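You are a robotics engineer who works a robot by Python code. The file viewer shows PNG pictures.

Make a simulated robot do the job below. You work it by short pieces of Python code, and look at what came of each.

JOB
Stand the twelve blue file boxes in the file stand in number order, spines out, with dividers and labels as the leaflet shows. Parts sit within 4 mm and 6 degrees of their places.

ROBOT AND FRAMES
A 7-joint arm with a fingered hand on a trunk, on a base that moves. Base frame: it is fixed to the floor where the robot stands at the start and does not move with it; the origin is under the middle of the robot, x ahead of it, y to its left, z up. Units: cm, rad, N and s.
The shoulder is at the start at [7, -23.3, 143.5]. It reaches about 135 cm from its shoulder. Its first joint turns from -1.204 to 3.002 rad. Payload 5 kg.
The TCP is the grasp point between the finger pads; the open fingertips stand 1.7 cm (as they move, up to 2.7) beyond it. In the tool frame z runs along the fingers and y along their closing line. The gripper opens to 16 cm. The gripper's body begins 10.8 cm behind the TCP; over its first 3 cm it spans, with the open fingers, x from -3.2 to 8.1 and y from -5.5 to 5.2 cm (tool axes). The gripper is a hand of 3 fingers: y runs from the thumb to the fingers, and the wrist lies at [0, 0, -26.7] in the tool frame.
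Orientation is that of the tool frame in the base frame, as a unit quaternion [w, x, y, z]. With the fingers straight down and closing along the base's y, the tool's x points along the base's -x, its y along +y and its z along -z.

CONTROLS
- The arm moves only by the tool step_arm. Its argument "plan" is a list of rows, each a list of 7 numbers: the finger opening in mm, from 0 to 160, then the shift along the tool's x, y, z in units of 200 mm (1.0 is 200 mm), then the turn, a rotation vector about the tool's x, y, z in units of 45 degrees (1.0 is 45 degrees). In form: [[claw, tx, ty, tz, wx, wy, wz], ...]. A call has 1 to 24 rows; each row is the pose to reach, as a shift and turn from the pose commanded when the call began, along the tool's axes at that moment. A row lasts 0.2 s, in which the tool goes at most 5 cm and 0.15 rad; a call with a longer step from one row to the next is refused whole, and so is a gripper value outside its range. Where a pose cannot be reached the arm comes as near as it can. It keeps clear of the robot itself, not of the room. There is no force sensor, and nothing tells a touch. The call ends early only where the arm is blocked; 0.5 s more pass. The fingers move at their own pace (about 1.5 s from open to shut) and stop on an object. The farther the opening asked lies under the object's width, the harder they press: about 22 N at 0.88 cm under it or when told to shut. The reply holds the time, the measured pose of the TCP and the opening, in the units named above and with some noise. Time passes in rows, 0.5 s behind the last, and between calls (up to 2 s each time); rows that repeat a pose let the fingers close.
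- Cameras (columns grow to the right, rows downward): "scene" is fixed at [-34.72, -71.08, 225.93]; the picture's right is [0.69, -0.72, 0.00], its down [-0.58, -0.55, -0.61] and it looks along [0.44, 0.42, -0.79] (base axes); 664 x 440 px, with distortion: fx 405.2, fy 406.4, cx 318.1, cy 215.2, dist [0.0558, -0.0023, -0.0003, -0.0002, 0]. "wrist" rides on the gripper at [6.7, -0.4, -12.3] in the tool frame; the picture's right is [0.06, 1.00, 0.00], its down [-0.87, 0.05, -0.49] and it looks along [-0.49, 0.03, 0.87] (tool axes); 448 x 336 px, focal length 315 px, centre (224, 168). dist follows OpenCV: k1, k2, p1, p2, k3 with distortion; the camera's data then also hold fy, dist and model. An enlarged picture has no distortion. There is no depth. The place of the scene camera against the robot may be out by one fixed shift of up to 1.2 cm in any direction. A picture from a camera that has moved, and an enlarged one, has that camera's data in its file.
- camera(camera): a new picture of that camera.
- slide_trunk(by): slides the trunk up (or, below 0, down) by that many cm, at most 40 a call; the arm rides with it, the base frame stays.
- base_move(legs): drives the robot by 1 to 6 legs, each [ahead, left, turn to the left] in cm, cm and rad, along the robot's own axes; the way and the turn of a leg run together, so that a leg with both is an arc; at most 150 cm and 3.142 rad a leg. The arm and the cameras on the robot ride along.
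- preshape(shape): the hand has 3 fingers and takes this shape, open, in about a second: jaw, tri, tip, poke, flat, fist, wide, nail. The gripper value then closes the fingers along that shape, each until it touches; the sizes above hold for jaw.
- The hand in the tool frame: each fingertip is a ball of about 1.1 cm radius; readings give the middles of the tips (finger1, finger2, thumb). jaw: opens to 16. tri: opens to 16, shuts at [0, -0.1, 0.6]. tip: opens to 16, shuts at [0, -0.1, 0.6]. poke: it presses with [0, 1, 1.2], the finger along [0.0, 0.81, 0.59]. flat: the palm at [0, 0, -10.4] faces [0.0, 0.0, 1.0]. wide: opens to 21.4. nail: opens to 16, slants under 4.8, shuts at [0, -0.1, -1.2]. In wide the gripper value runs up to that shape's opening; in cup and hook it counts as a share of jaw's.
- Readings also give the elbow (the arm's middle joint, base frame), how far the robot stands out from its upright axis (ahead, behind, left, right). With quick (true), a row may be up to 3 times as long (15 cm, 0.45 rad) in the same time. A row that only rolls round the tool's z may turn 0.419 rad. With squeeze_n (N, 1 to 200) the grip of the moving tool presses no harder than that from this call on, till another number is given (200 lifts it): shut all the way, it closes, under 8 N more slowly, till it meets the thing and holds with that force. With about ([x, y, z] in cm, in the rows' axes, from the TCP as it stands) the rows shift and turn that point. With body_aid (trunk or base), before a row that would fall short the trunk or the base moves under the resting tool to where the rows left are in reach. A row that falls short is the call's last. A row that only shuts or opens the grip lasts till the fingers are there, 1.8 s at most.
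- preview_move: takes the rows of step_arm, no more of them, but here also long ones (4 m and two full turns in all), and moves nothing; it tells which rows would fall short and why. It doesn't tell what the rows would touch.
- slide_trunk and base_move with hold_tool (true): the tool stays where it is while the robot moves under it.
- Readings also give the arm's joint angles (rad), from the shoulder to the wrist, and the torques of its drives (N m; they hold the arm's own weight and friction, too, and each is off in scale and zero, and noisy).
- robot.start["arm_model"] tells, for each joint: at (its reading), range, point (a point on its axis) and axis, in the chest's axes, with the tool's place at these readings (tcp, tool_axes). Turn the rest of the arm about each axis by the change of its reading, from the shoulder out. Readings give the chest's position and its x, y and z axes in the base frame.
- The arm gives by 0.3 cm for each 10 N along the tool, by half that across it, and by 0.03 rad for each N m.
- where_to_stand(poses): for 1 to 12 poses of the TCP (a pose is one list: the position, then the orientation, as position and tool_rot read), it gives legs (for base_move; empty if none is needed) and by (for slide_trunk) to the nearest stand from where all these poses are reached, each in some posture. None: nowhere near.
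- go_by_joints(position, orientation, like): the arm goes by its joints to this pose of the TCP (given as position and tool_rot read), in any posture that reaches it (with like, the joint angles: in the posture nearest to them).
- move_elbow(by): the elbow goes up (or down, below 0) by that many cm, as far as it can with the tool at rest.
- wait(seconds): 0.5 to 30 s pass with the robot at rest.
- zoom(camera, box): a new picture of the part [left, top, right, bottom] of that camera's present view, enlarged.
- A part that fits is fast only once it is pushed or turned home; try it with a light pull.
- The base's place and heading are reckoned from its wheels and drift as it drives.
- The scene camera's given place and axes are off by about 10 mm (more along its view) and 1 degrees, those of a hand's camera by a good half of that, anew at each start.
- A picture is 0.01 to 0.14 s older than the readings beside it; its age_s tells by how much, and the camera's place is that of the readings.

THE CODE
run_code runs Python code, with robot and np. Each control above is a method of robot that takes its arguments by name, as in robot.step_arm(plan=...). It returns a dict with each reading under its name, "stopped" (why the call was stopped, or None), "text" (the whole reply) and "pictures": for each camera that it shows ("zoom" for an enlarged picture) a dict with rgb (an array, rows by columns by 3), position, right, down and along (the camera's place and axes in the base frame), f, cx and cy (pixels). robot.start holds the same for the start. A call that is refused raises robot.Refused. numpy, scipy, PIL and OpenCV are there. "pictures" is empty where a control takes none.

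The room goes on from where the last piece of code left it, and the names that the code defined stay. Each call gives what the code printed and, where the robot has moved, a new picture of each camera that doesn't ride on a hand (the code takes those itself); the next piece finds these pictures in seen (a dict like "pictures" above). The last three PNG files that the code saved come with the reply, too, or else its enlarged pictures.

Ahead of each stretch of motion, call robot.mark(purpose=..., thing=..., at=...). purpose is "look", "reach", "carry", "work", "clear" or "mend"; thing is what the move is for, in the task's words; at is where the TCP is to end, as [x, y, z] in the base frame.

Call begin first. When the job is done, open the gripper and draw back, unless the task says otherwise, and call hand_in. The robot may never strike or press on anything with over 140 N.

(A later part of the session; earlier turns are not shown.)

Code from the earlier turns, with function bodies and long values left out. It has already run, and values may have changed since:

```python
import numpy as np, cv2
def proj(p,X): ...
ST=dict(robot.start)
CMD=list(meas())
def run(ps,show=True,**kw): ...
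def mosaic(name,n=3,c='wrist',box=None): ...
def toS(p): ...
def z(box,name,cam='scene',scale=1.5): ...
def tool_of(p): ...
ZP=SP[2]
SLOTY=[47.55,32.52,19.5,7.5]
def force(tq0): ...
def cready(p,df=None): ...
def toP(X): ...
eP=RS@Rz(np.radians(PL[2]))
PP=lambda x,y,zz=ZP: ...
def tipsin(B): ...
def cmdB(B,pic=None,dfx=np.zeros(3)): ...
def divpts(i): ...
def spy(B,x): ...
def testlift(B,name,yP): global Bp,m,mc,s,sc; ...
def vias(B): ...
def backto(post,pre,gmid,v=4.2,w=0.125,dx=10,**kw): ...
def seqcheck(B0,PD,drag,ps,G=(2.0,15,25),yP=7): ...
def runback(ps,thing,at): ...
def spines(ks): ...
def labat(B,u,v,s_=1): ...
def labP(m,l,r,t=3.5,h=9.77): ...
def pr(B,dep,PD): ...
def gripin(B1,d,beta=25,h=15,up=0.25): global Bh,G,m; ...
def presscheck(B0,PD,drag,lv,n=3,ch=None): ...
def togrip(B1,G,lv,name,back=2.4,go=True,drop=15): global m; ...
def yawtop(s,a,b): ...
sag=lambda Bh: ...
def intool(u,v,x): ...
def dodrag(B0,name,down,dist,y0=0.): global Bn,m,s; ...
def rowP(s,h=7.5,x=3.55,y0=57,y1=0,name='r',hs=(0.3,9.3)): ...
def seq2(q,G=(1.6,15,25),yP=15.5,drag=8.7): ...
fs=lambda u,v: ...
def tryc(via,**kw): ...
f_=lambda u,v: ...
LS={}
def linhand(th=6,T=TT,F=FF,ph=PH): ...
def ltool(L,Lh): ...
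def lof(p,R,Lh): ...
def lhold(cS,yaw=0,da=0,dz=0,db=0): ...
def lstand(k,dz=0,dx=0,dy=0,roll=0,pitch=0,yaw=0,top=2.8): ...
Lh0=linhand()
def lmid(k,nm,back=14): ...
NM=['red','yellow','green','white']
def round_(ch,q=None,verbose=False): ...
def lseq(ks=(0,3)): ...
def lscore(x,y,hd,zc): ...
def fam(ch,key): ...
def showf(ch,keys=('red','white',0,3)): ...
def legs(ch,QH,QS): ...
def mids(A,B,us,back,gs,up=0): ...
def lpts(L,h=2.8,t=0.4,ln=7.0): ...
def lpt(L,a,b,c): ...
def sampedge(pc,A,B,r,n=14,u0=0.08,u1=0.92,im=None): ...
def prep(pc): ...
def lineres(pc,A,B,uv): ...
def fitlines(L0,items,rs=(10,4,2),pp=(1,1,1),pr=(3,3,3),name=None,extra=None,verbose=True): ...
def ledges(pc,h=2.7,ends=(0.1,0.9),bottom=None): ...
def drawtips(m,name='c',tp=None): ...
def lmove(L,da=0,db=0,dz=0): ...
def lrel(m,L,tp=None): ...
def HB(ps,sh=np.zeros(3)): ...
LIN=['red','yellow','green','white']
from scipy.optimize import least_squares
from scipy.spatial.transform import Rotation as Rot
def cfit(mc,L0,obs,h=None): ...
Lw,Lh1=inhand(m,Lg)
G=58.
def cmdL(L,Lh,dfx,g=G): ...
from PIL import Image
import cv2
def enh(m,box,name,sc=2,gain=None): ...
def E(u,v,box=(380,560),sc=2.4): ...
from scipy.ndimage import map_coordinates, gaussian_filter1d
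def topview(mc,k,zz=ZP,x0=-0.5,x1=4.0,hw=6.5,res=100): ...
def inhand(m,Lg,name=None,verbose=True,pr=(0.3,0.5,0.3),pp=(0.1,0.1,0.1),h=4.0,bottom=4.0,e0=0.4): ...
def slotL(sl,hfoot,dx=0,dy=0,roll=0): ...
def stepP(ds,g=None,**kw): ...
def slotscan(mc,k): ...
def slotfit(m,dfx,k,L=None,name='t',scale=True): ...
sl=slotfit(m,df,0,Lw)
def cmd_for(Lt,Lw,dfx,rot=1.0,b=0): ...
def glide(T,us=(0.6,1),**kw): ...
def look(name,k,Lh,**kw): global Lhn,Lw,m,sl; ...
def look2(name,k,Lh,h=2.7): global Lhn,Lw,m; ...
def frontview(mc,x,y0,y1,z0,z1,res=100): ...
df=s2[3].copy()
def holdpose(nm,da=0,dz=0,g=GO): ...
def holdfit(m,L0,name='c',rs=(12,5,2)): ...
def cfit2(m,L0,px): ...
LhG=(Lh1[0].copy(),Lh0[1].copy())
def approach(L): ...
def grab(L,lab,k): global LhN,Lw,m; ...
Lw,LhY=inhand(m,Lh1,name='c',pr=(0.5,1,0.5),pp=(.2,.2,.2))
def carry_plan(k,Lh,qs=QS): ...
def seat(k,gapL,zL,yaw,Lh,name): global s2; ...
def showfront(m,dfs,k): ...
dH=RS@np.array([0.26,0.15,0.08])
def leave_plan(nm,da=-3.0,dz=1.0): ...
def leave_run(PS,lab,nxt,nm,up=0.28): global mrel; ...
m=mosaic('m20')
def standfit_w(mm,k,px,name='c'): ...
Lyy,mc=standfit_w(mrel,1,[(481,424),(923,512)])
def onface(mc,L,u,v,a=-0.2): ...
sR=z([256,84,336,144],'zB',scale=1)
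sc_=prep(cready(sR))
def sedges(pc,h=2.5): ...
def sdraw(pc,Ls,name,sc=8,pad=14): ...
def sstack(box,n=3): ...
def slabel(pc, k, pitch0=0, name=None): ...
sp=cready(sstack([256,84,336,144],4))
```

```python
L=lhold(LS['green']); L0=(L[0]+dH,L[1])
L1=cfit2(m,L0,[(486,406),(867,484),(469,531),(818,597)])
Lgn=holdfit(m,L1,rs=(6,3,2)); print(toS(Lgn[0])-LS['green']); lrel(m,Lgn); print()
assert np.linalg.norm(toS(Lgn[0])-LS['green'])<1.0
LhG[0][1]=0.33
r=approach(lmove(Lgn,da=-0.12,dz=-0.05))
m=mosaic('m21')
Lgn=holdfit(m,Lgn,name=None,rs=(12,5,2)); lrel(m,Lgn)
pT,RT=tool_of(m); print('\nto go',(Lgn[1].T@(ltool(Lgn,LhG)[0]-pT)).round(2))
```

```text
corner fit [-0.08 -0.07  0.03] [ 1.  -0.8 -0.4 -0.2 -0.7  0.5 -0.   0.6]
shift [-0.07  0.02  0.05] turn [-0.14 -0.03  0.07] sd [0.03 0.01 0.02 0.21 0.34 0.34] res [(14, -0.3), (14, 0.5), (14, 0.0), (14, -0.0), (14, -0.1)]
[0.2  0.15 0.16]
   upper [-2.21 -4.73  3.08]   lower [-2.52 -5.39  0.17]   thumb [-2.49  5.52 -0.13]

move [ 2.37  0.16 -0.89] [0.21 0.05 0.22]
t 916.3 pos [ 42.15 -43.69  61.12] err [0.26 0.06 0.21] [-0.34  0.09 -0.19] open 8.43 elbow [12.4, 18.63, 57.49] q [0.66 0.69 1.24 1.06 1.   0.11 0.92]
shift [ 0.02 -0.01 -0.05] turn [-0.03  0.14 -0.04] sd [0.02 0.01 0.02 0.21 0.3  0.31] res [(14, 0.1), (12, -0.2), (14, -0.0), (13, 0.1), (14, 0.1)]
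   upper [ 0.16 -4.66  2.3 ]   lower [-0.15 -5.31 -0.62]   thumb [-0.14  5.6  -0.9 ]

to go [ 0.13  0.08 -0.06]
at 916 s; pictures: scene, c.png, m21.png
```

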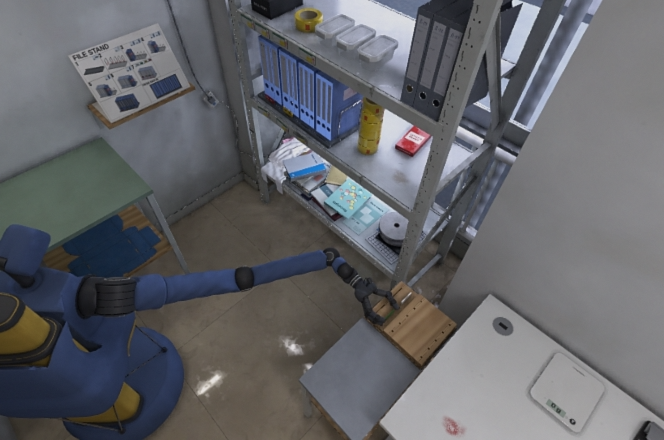

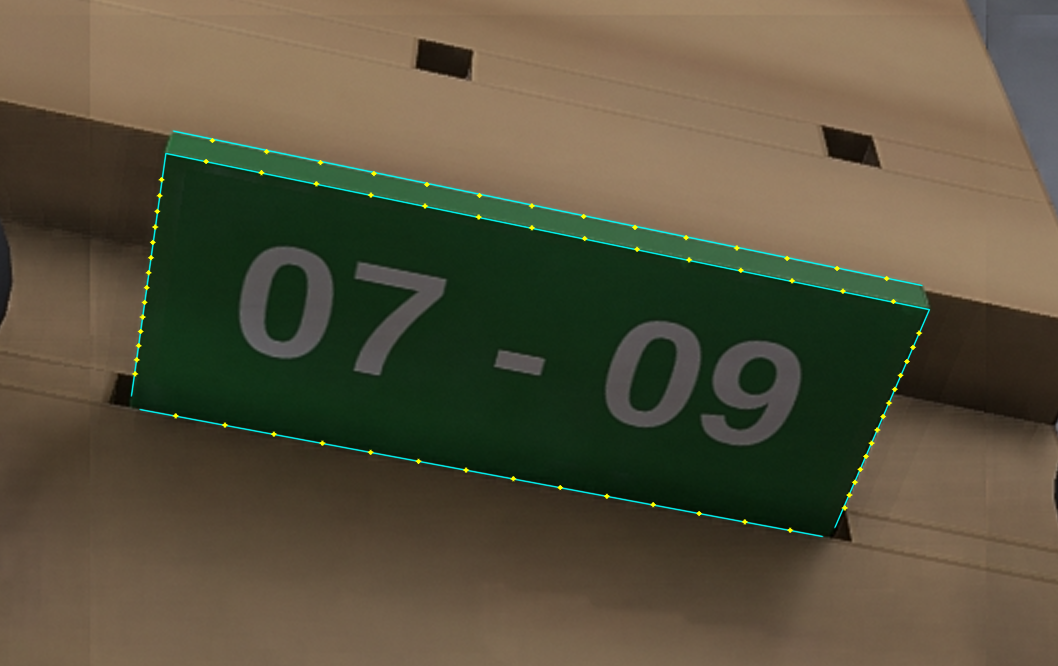

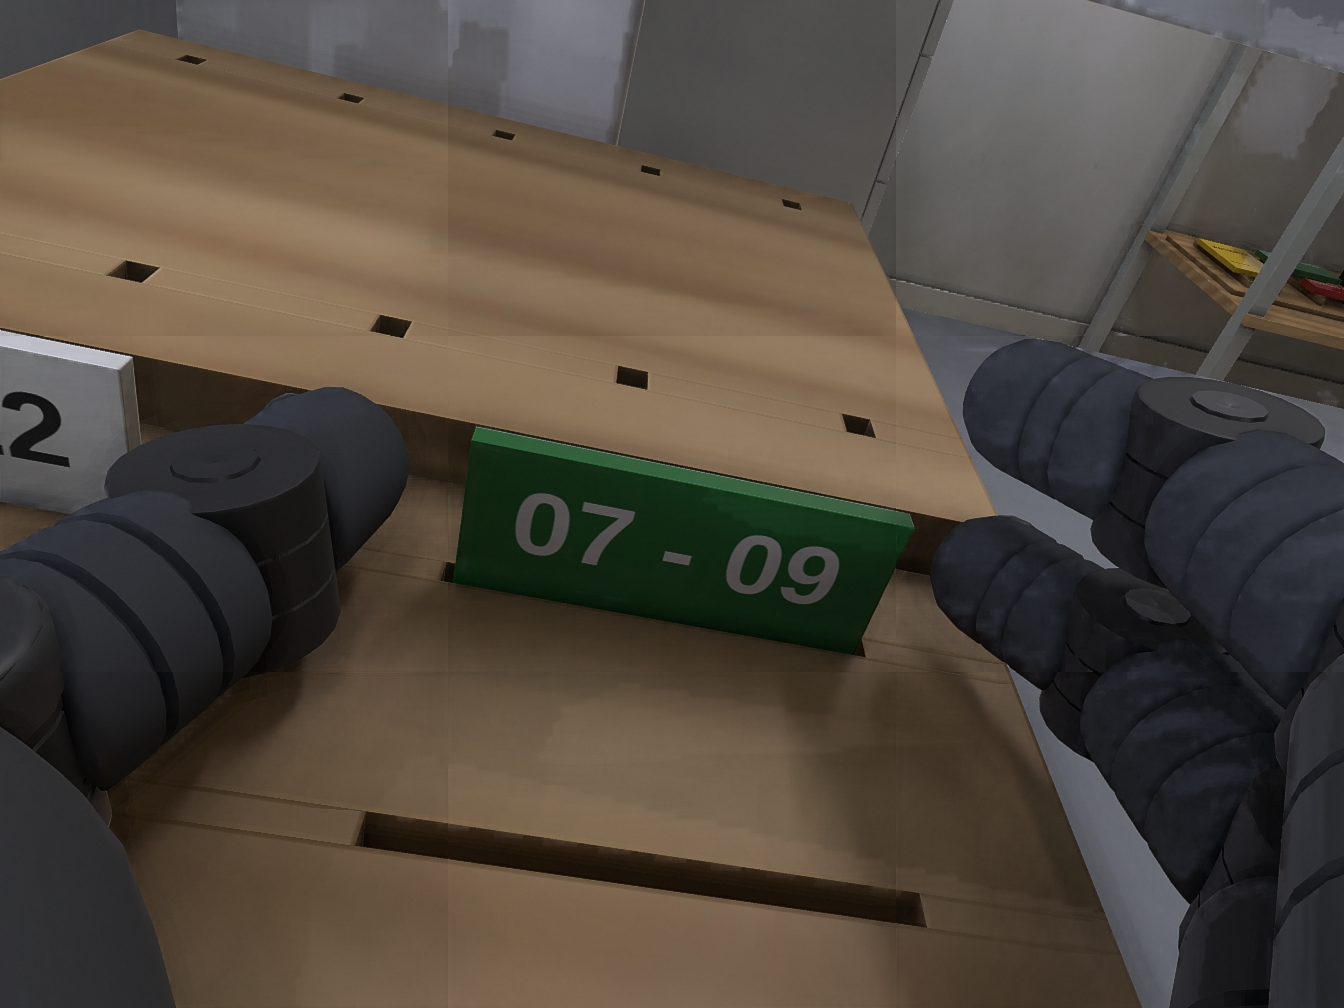

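```python
def grab(L,lab,k):
    global m,Lw,LhN
    pT,RT=tool_of(m); d=ltool(L,LhG)[0]-pT
    p1,R0=CMD[0]+d,CMD[1].copy()
    run([(p1,R0,80.),(p1,R0,72.),(p1,R0,G)],squeeze_n=10)
    t=np.array(ST['fingertips']); sep=np.linalg.norm(t[1]-t[2]); print('tips',t.tolist(),'sep %.2f'%sep)
    m=mosaic('mg'); pT,RT=tool_of(m); Lg,Lhg=inhand(m,Lh1,bottom=None,h=2.7,pr=(1,2,0.5),pp=(.3,.3,.3),e0=0.55); lrel(m,Lg); print()
    off=Lh1[1].T@(Lhg[0]-Lh1[0]); print('off',off.round(2))
    if not(8.5<sep<9.2 and abs(off[0])<0.2): print('NOT LIFTING'); return False
    robot.mark(purpose='carry',thing='label '+lab,at=[float(v) for v in ltool(lstand(k),Lh0)[0]])
    run([(p1+np.array([0,0,h]),R0,G) for h in (0.4,1.1,2.0,3.1,4.2,5.0)])
    m=mosaic('ml'); Lw,LhN=inhand(m,Lh1,name='c',pr=(0.5,1,0.5),pp=(.2,.2,.2))
    print(LhN[0].round(2),np.degrees(Rot.from_matrix(Lh1[1].T@LhN[1]).as_rotvec()).round(2)); lrel(m,Lw); print()
    return True
if grab(Lgn,'07-09',2):
    LIN.remove('green'); LhGr=LhN
    W,PS=carry_plan(2,LhGr)
    print(np.array([toP(p[0]) for p in PS[-10:]]).round(1)); print(HB(PS[:6]))
```

```text
t 918.4 pos [ 42.04 -43.94  61.11] err [ 0.08 -0.05  0.26] [-0.34  0.09 -0.19] open 5.98 elbow [12.54, 18.55, 57.49] q [0.66 0.7  1.24 1.05 1.   0.11 0.92]
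tips [[1.53, 3.41, 0.49], [-1.6, 4.59, 0.6], [-0.02, -4.03, 0.36]] sep 8.77
shift [-0.11 -0.06  0.02] turn [-0.16 -0.34  0.07] sd [0.06 0.02 0.03 0.35 1.62 0.46] res [(14, 0.0), (14, -0.1), (14, -0.1)]
   upper [ 0.36 -2.69  1.94]   lower [ 0.05 -4.36 -0.8 ]   thumb [ 0.15  4.39 -0.79]

off [-0.11 -0.06  0.02]
t 920.1 pos [ 42.06 -43.9   66.03] err [ 0.1  -0.01  0.18] [-0.23 -0.03 -0.21] open 6.04 elbow [13.78, 18.47, 59.32] q [0.69 0.72 1.21 1.1  1.02 0.08 0.85]
shift [-0.08 -0.04  0.02] turn [-0.04 -0.23 -0.03] sd [0.05 0.02 0.05 0.36 0.83 0.49] res [(14, 0.0), (14, -0.0), (1, -0.0)]
[0.02 0.42 0.39] [-0.04 -0.23 -0.03]
   upper [ 0.34 -2.88  1.98]   lower [ 0.03 -4.38 -0.79]   thumb [ 0.12  4.45 -0.81]

cost 2.0 margin 0.42 self 13.2 clr 6.0 err 0.0 qend [ 1.13  0.25  0.48  1.28  0.56 -0.7   0.64]
  via [-21. -44.  81.] az -64 dn -2 y_z 0.07
  via [-11. -12.  94.] az -28 dn -6 y_z 0.11
rows 28 min self 13.2 margin 0.43 err 0.000 clr 12 stool 14 qend [ 1.13  0.25  0.48  1.28  0.56 -0.7   0.64]
every row is in reach
[-31.36 -66.63  68.37] [-29.45 -67.63  68.37]
[-20.62 -44.14  80.64] [-19.34 -44.85  80.64]
[-10.59 -11.58  94.27] [-10.2  -12.03  94.27]
[-4.41 20.6  99.98] [-4.9  20.31 99.98]
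[ 1.19 20.45 97.48] [ 0.7  20.31 97.48]
[[-9.2 -6.  95.3]
 [-8.5 -1.9 96.1]
 [-7.9  2.1 96.8]
 [-7.2  6.1 97.5]
 [-6.6 10.2 98.2]
 [-5.9 14.2 98.9]
 [-5.2 18.2 99.6]
 [-3.  20.2 99.1]
 [-0.2 20.3 97.9]
 [ 0.7 20.3 97.5]]
{'h_top': (6.3, 0, 18), 'h_back': (5.8, 0, 8), 'h_white': (4.9, 0, 18), 'stool': (8.3, 0, 32), 'postR': (15.7, 5, 18)}
4.9
at 920 s; pictures: scene, mg.png, ml.png, c.png
```

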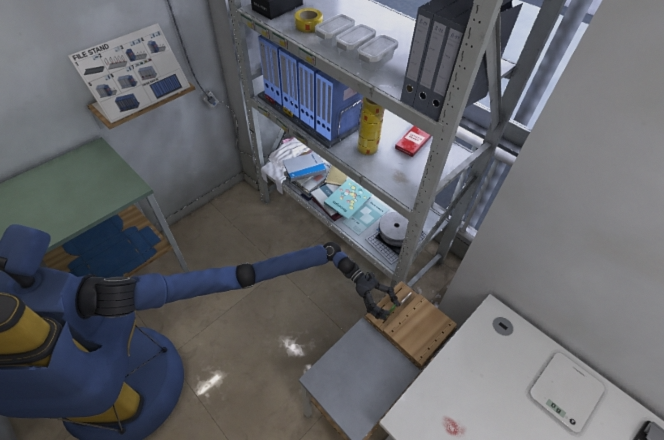

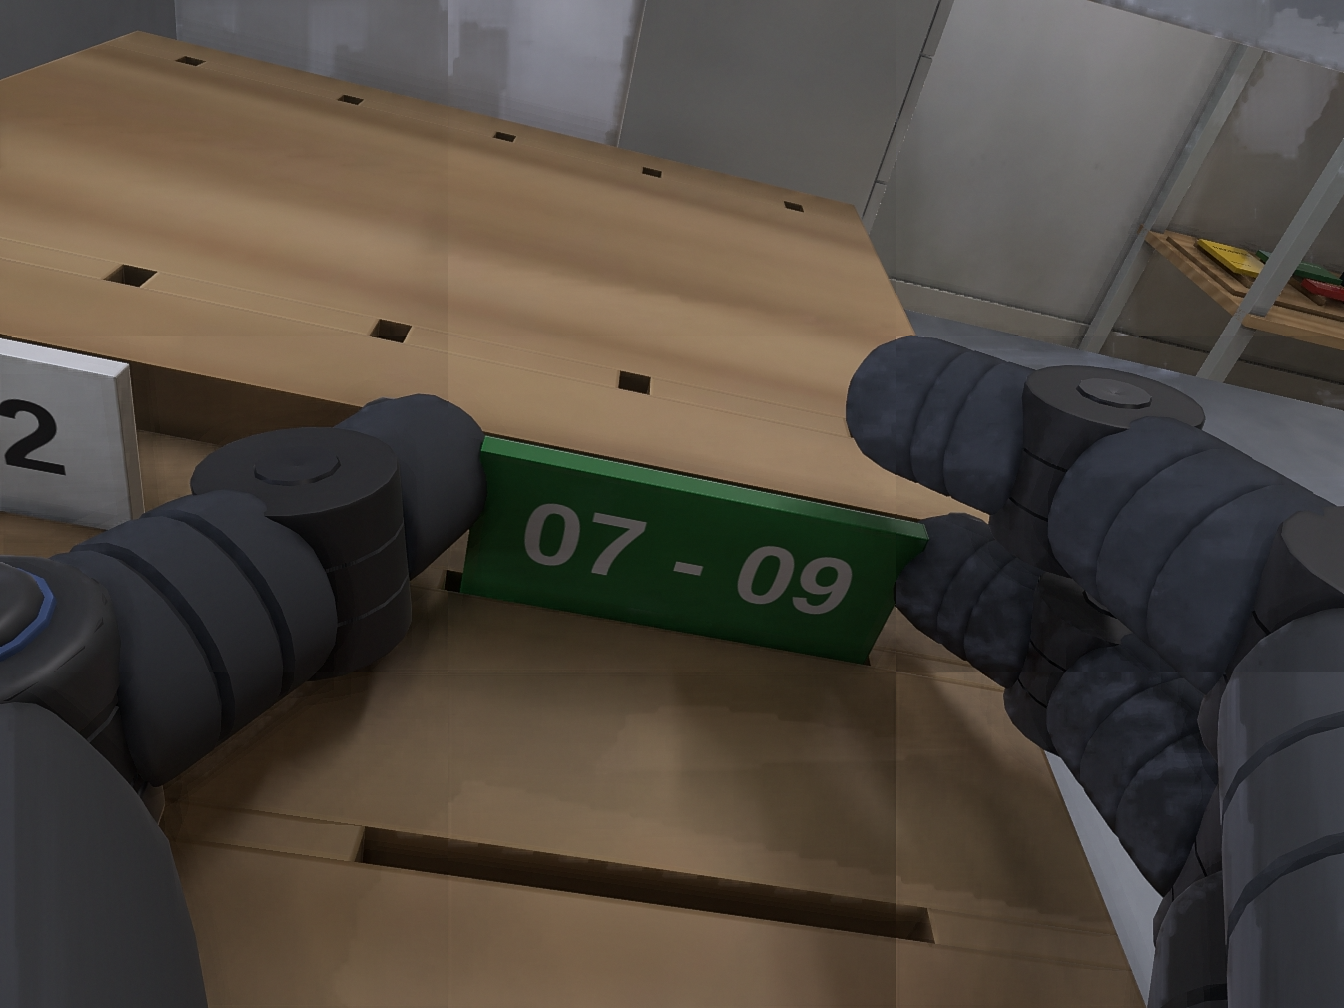

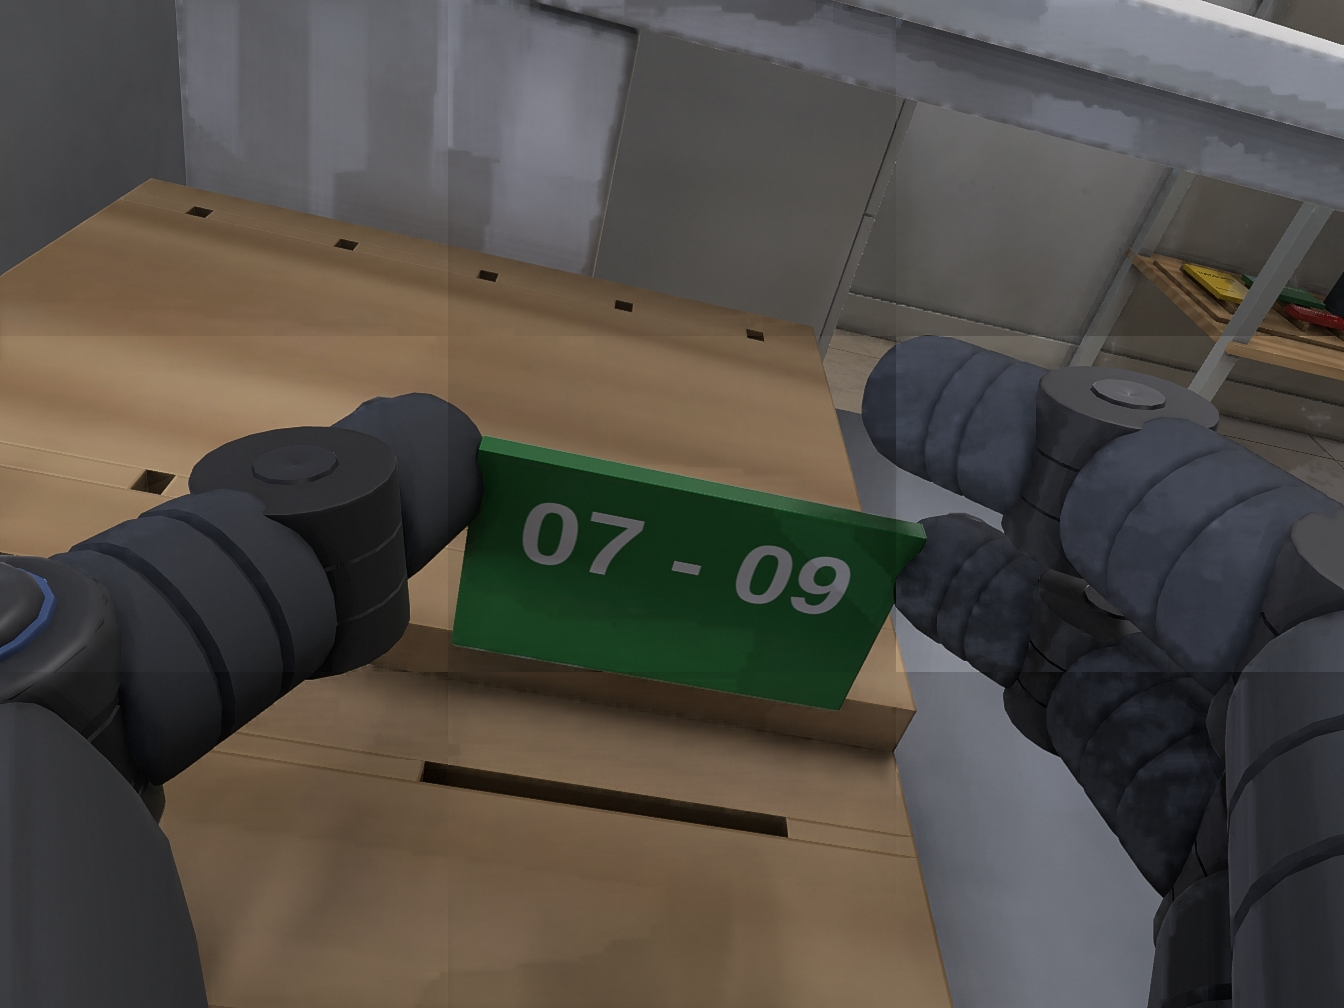

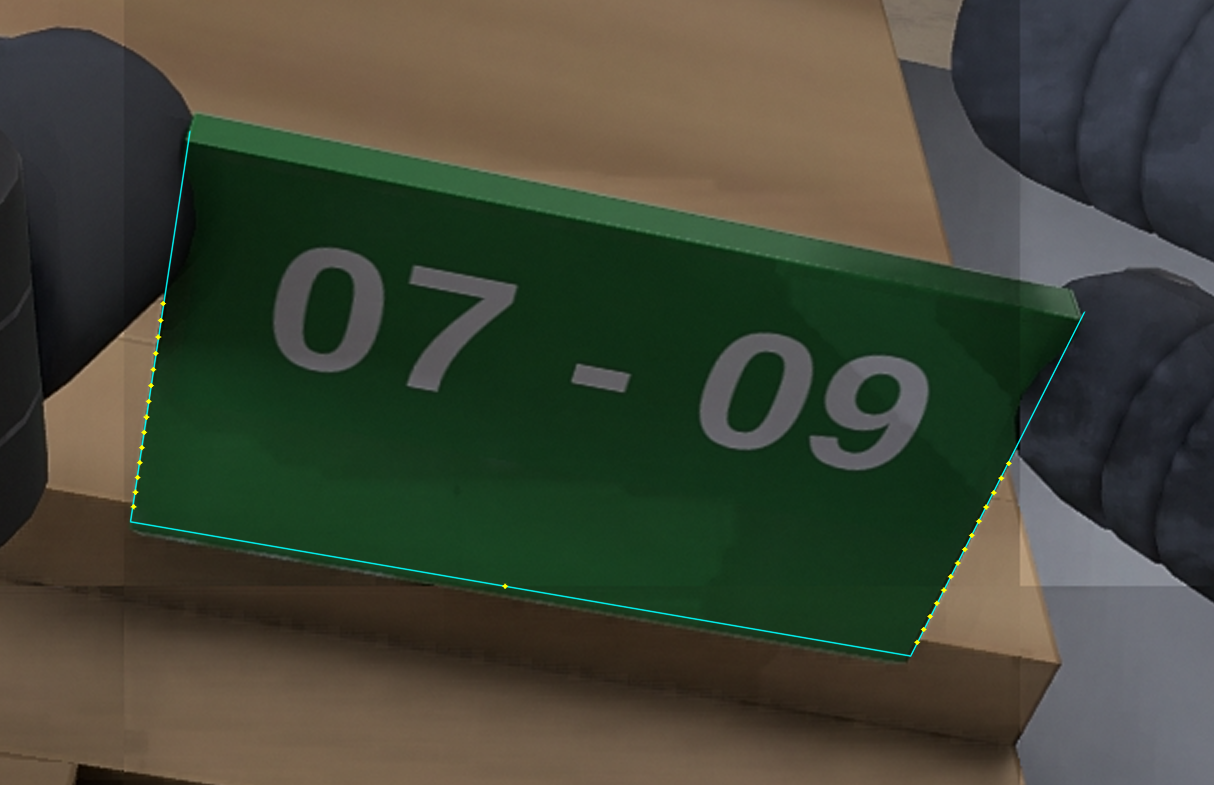

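```python
def cornerinit(m,Lh,px):
    mc=cready(m); pT,RT=tool_of(m); L0=lof(pT,RT,Lh)
    P3=((-.2,3.5,0),(.2,3.5,0),(-.2,-3.5,0),(.2,-3.5,0),(-.2,3.5,-4),(-.2,-3.5,-4))
    un=lambda x:(L0[0]+x[:3],L0[1]@Rot.from_rotvec(np.radians(x[3:])).as_matrix())
    s=least_squares(lambda x:np.concatenate([proj(mc,lpt(un(x),*q)).ravel()-np.array(u) for q,u in zip(P3,px)]+[x[3:]/np.array([.7,2,.7])]),np.zeros(6))
    L=un(s.x); print(s.x.round(2),s.fun.round(1)); return (RT.T@(L[0]-pT),RT.T@L[1])
Lg=cornerinit(m,Lh1,[(480,449),(482,435),(926,539),(921,524),(453,645),(840,709)])
Lw,LhGr=inhand(m,Lg,name='c',pr=(0.5,1,0.5),pp=(.2,.2,.2))
print((Lh1[1].T@(LhGr[0]-Lh1[0])).round(2),np.degrees(Rot.from_matrix(Lh1[1].T@LhGr[1]).as_rotvec()).round(2))
assert np.linalg.norm(LhGr[0]-LhN[0])<0.3
r=run(PS)
look('m22',2,LhGr)
```

```text
[-0.03  0.1  -0.07 -0.36 -0.34 -0.22] [-0.6  0.9  1.8  0.7  0.1 -0.5 -0.4 -0.7 -1.7 -1.3  0.7  0.7 -0.5 -0.2 -0.3]
shift [ 0.02  0.01 -0.01] turn [ 0.13  0.25 -0.  ] sd [0.03 0.01 0.02 0.25 0.28 0.34] res [(14, -0.2), (14, 0.1), (14, -0.0), (14, -0.0), (14, 0.1)]
[-0.07 -0.03 -0.08] [-0.24 -0.09 -0.22]
t 926.9 pos [82.33 43.26 97.28] err [ 0.22  0.21 -0.2 ] [-0.27  0.05 -0.02] open 6.03 elbow [15.92, 52.14, 68.95] q [ 1.13  0.25  0.46  1.29  0.57 -0.71  0.64]
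shift [ 0.02  0.03 -0.01] turn [0.09 0.1  0.01] sd [0.03 0.01 0.02 0.19 0.28 0.25] res [(9, 0.1), (14, -0.1), (14, -0.1), (14, 0.0), (11, 0.2)]
in hand [ 0.02  0.03 -0.01] [0.09 0.1  0.01]
len0 7.06 dz 0.04  slot L [23.6   1.31  1.83] R [14.55  1.37  1.88] len 7.08  centre 1.594 19.620 yaw 0.35
foot-slot: L [-0.33 -0.2   1.05] R [-0.37 -0.18  1.46] rpy [-3.39  0.17 -0.33]
at 927 s; pictures: scene, c.png, m22.png, t.png
```

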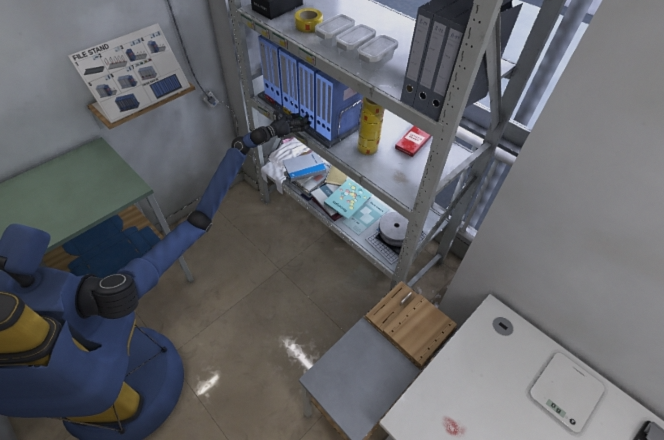

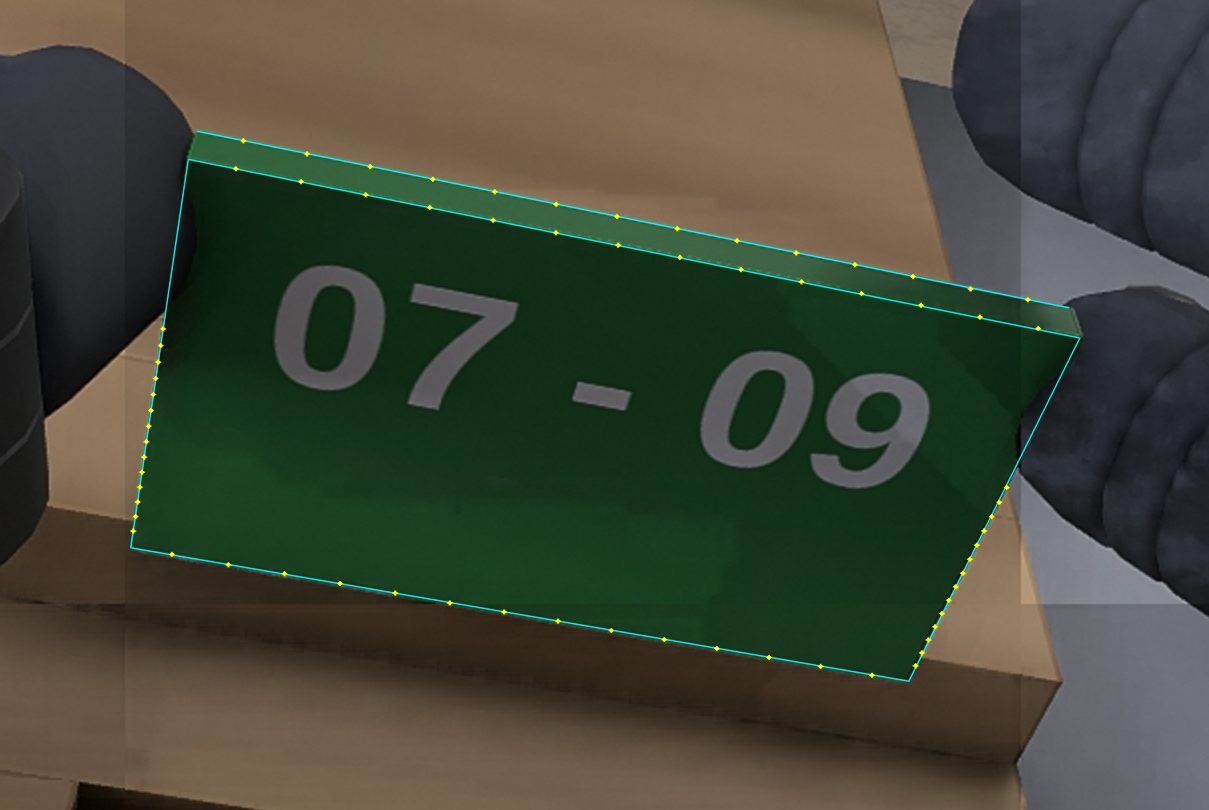

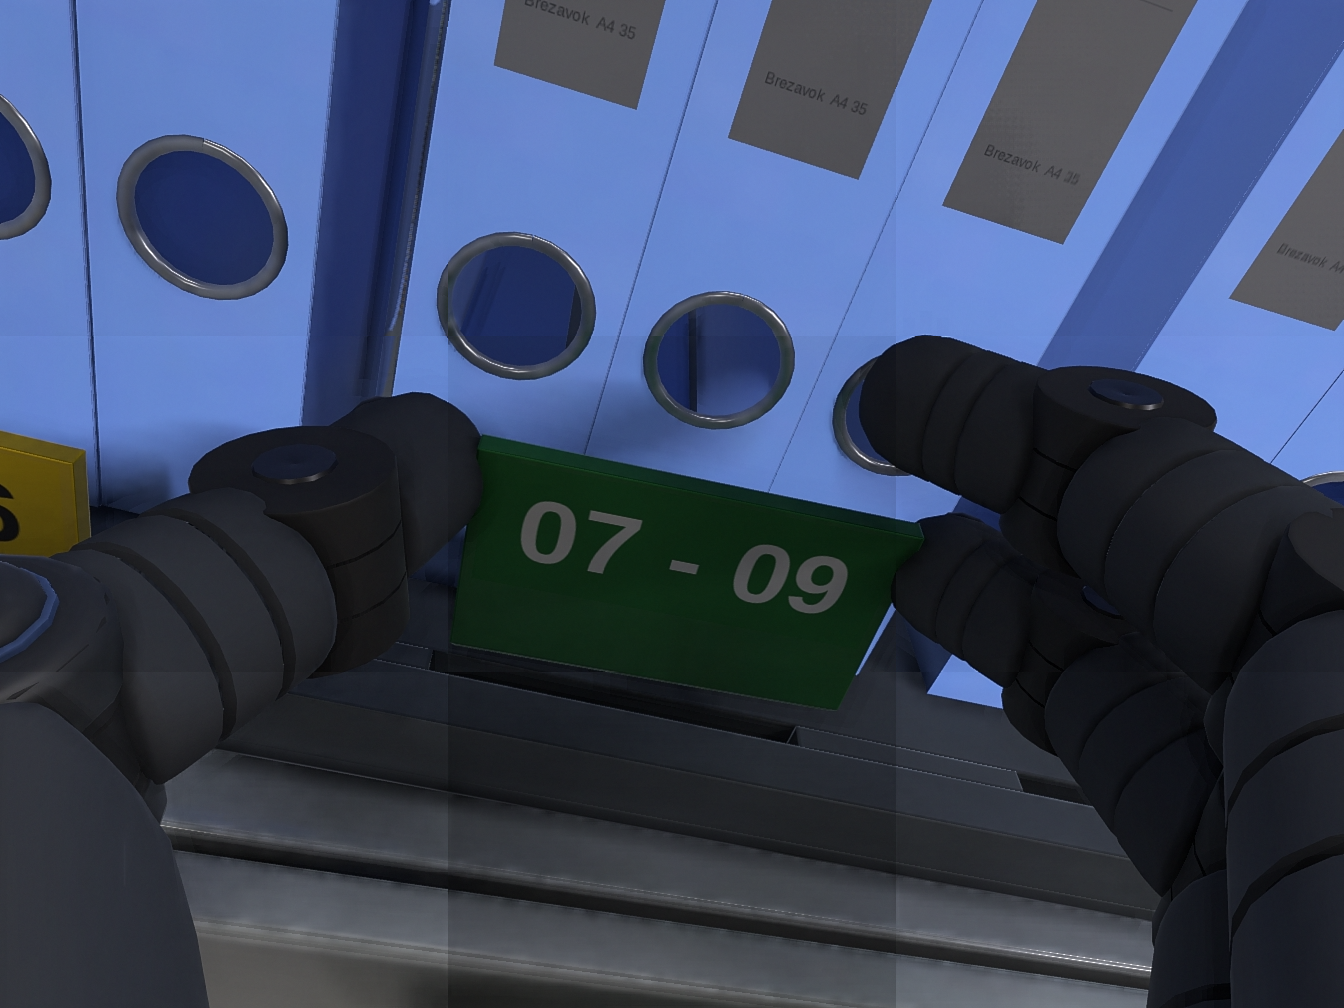

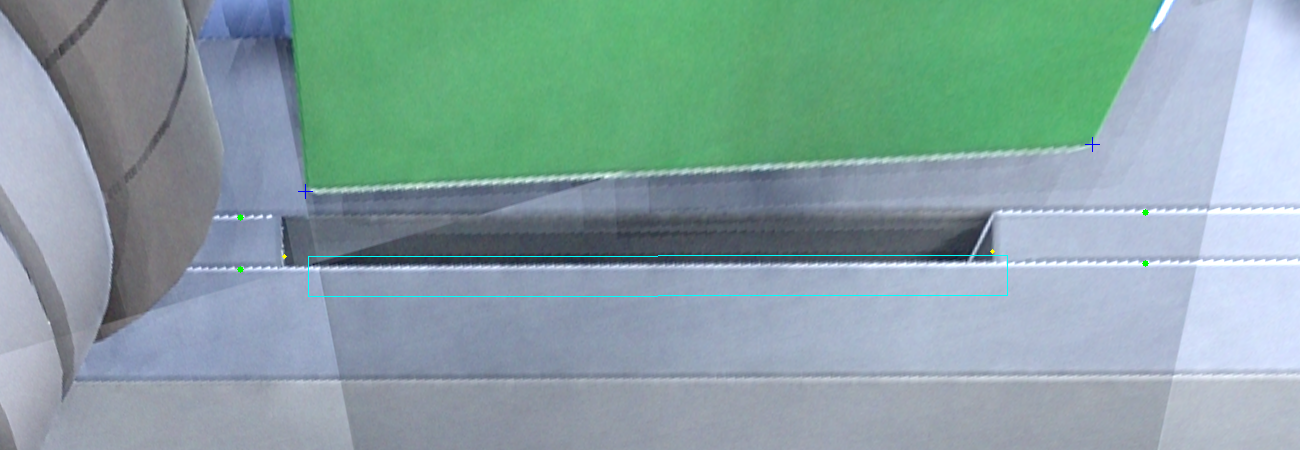

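```python
T1=cmd_for(slotL(sl,0.19+0.14,dx=0.0,dy=-0.17,roll=-3.2),Lw,sl[3],rot=0.5)
print(eP.T@(T1[0]-CMD[0]))
r=glide(T1,us=(0.45,0.85,1))
look('m23',2,LhGr)
```

```text
[ 0.34  0.01 -0.93]
t 927.8 pos [82.65 43.06 96.54] err [ 0.2   0.04 -0.01] [-0.44  0.13 -0.27] open 6.03 elbow [16.01, 51.71, 68.64] q [ 1.12  0.25  0.47  1.29  0.56 -0.7   0.65]
shift [ 0.02  0.03 -0.01] turn [0.08 0.32 0.09] sd [0.03 0.01 0.02 0.19 0.33 0.25] res [(10, 0.1), (14, -0.3), (14, -0.1), (14, 0.3), (11, 1.0)]
in hand [ 0.02  0.03 -0.01] [0.08 0.32 0.09]
len0 7.01 dz 0.12  slot L [23.6   1.32  1.84] R [14.55  1.37  1.89] len 7.09  centre 1.602 19.685 yaw 0.32
foot-slot: L [-0.04 -0.34  0.32] R [-0.07 -0.33  0.73] rpy [-3.4   0.31 -0.25]
at 928 s; pictures: scene, m23.png, t.png
```

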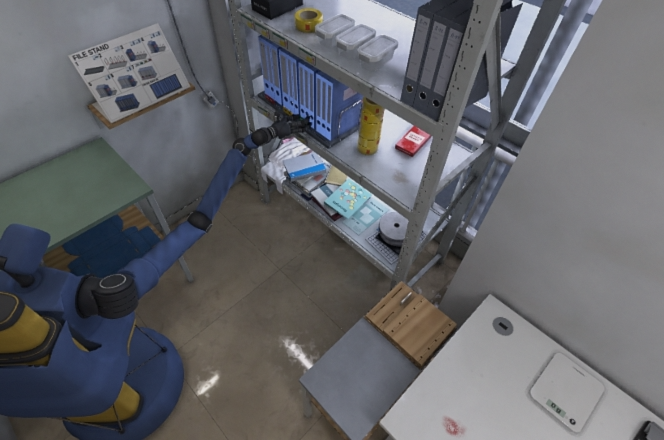

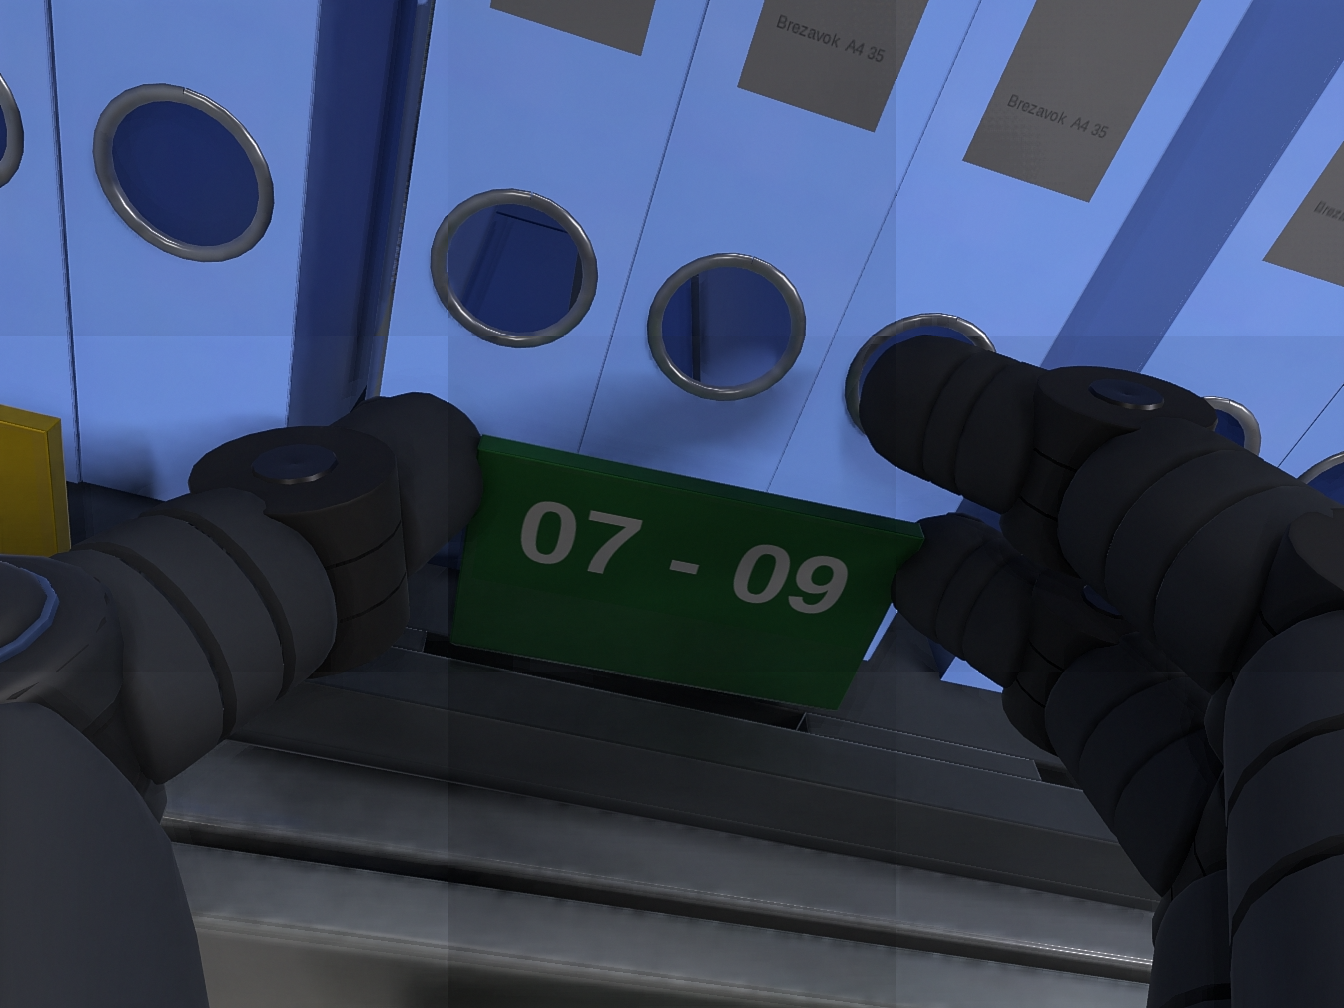

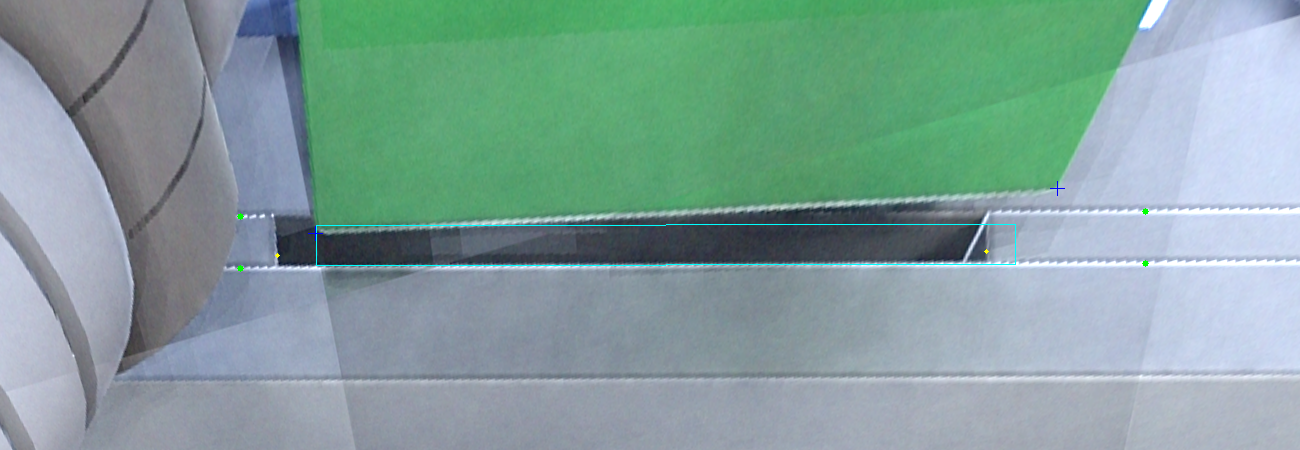

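```python
r=stepP([(0.02,0.12,-0.3),(0.02,0.2,-0.6)])
def look3(name,k,Lh,dfx):
    global m,Lw,Lhn
    m=mosaic(name); Lw,Lhn=inhand(m,Lh,bottom=None,h=3.5)
    print('in hand',(Lh[1].T@(Lhn[0]-Lh[0])).round(2),np.degrees(Rot.from_matrix(Lh[1].T@Lhn[1]).as_rotvec()).round(2))
    return slotfit(m,dfx,k,Lw,scale=False)
s3=look3('m24',2,LhGr,sl[3])
```

```text
t 928.7 pos [82.62 43.22 95.9 ] err [ 0.13  0.   -0.05] [-0.44  0.13 -0.27] open 5.98 elbow [15.72, 51.62, 68.15] q [ 1.11  0.25  0.48  1.29  0.56 -0.69  0.65]
shift [ 0.03  0.02 -0.01] turn [ 0.1  -0.11 -0.01] sd [0.03 0.01 0.02 0.19 0.46 0.26] res [(9, -0.0), (14, 0.0), (12, 0.0), (14, 0.2)]
in hand [ 0.03  0.02 -0.01] [ 0.1  -0.11 -0.01]
slot L [23.6   1.4   1.92] R [14.55  1.45  1.97] len 7.48  centre 1.683 19.430 yaw 0.32
foot-slot: L [-0.09  0.07 -0.2 ] R [-0.13  0.08  0.2 ] rpy [-3.33 -0.03 -0.34]
at 929 s; pictures: scene, m24.png, t.png
```

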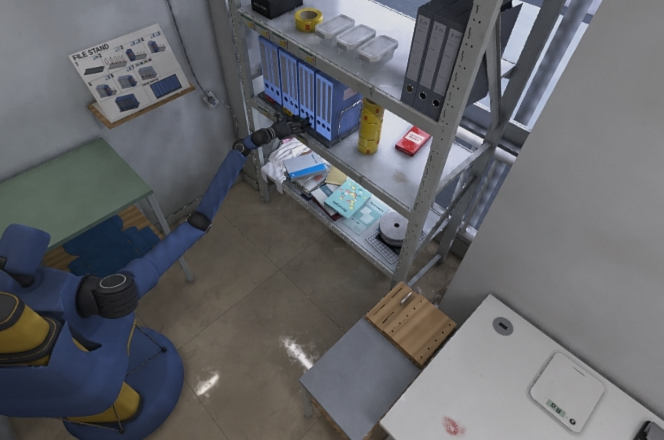

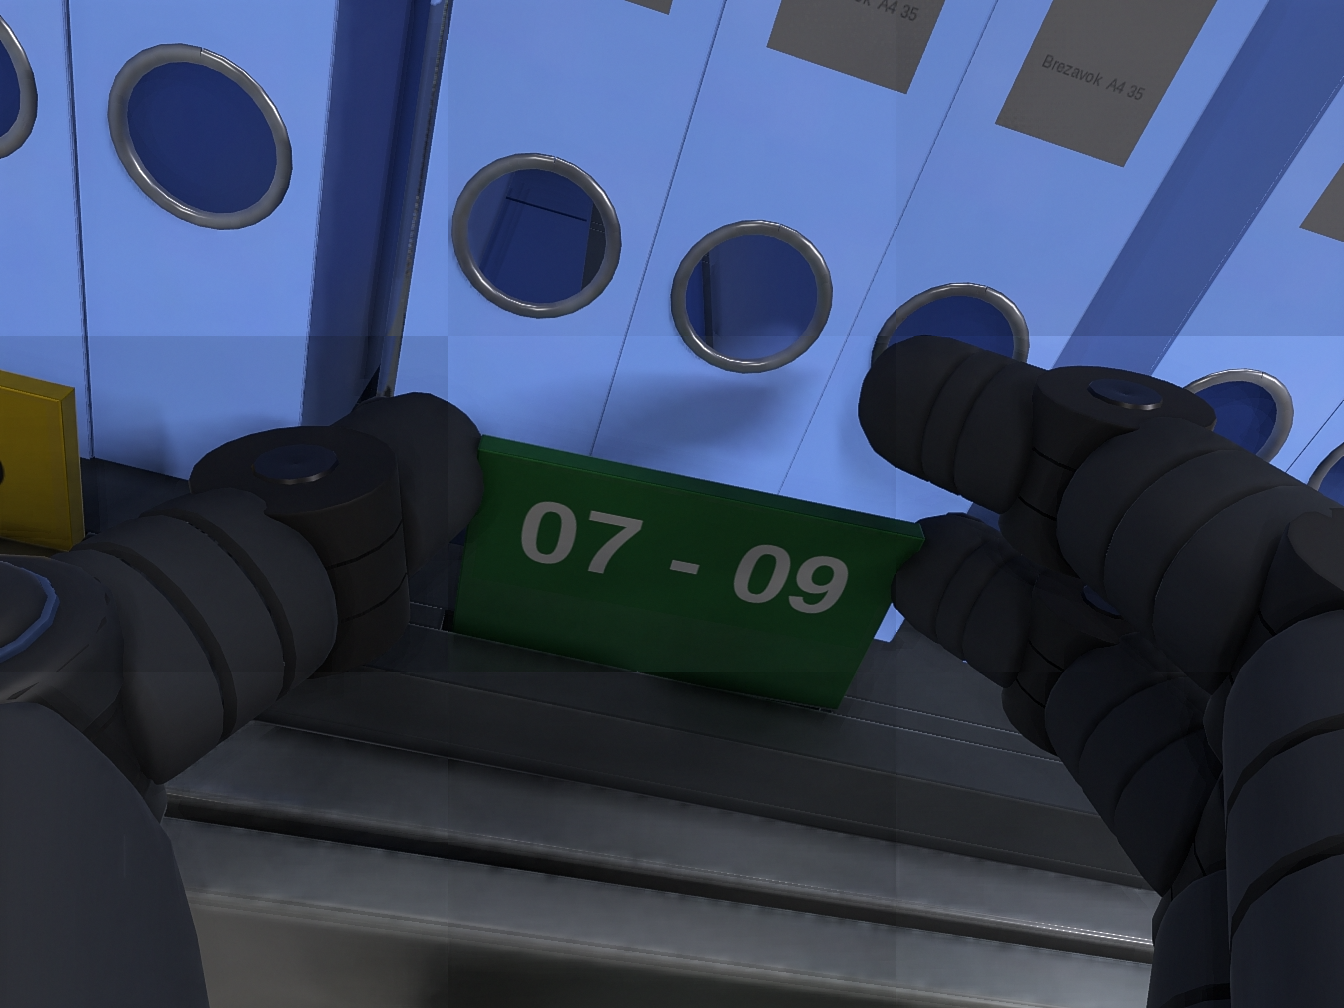

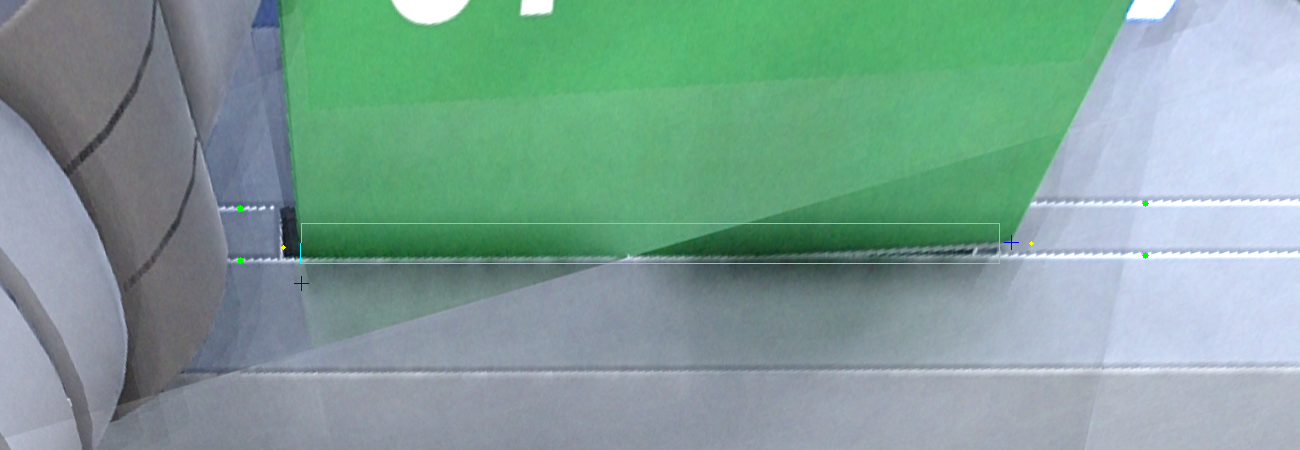

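```python
def seat(k,gapL,zL,yaw,Lh,name,hend=-1.6):
    global m,Lw,Lhn
    c=toP(lpt(Lw,0,3.5,-4)+df); dfx=df+np.array([0,0,ZP+zL-c[2]])
    s=(c[0]+3.5*np.sin(np.radians(yaw)),c[1]+gapL-3.545,yaw,dfx)
    ps=[cmd_for(slotL(s,h,dy=dy,roll=rl),Lw,dfx) for h,dy,rl in ((zL+0.19,0.04,-3.1),(-0.24,0.05,-1.9),(-0.5,0.04,-0.6),(-0.9,0.02,0),(-1.3,0.02,0),(hend,0.02,0))]
    for p in ps: print((eP.T@(p[0]-CMD[0])).round(2),end=' ')
    tq0=np.array(ST['joint torques']); run(ps); print('force',force(tq0))
    m=mosaic(name); Lw,Lhn=inhand(m,Lh,bottom=None,h=2.5,pr=(1,2,0.5),pp=(.2,.2,.2),e0=0.55)
    print('in hand',(Lh[1].T@(Lhn[0]-Lh[0])).round(2),np.degrees(Rot.from_matrix(Lh[1].T@Lhn[1]).as_rotvec()).round(2))
    showfront(m,dfx+(1.5-c[0])*eP[:,0],k)
seat(2,0.185,-0.29,0.3,LhGr,'m25')
```

```text
[ 0.02  0.15 -0.01] [ 0.02  0.08 -0.14] [ 0.02 -0.02 -0.39] [ 0.02 -0.08 -0.79] [ 0.02 -0.08 -1.19] [ 0.02 -0.08 -1.49] t 930.4 pos [82.73 43.1  94.57] err [ 0.23 -0.03  0.1 ] [-0.08  0.06 -0.01] open 6.04 elbow [15.05, 52.58, 67.91] q [ 1.11  0.23  0.52  1.3   0.52 -0.69  0.7 ]
force [ 0.96 -0.21 -3.95]
shift [-0.01  0.02  0.11] turn [-0.42 -1.26  0.1 ] sd [0.05 0.02 0.03 0.35 1.32 0.46] res [(12, 1.0), (14, -0.1), (12, 0.0), (13, -0.1)]
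in hand [-0.01  0.02  0.11] [-0.42 -1.26  0.1 ]
at 930 s; pictures: scene, m25.png, f.png
```

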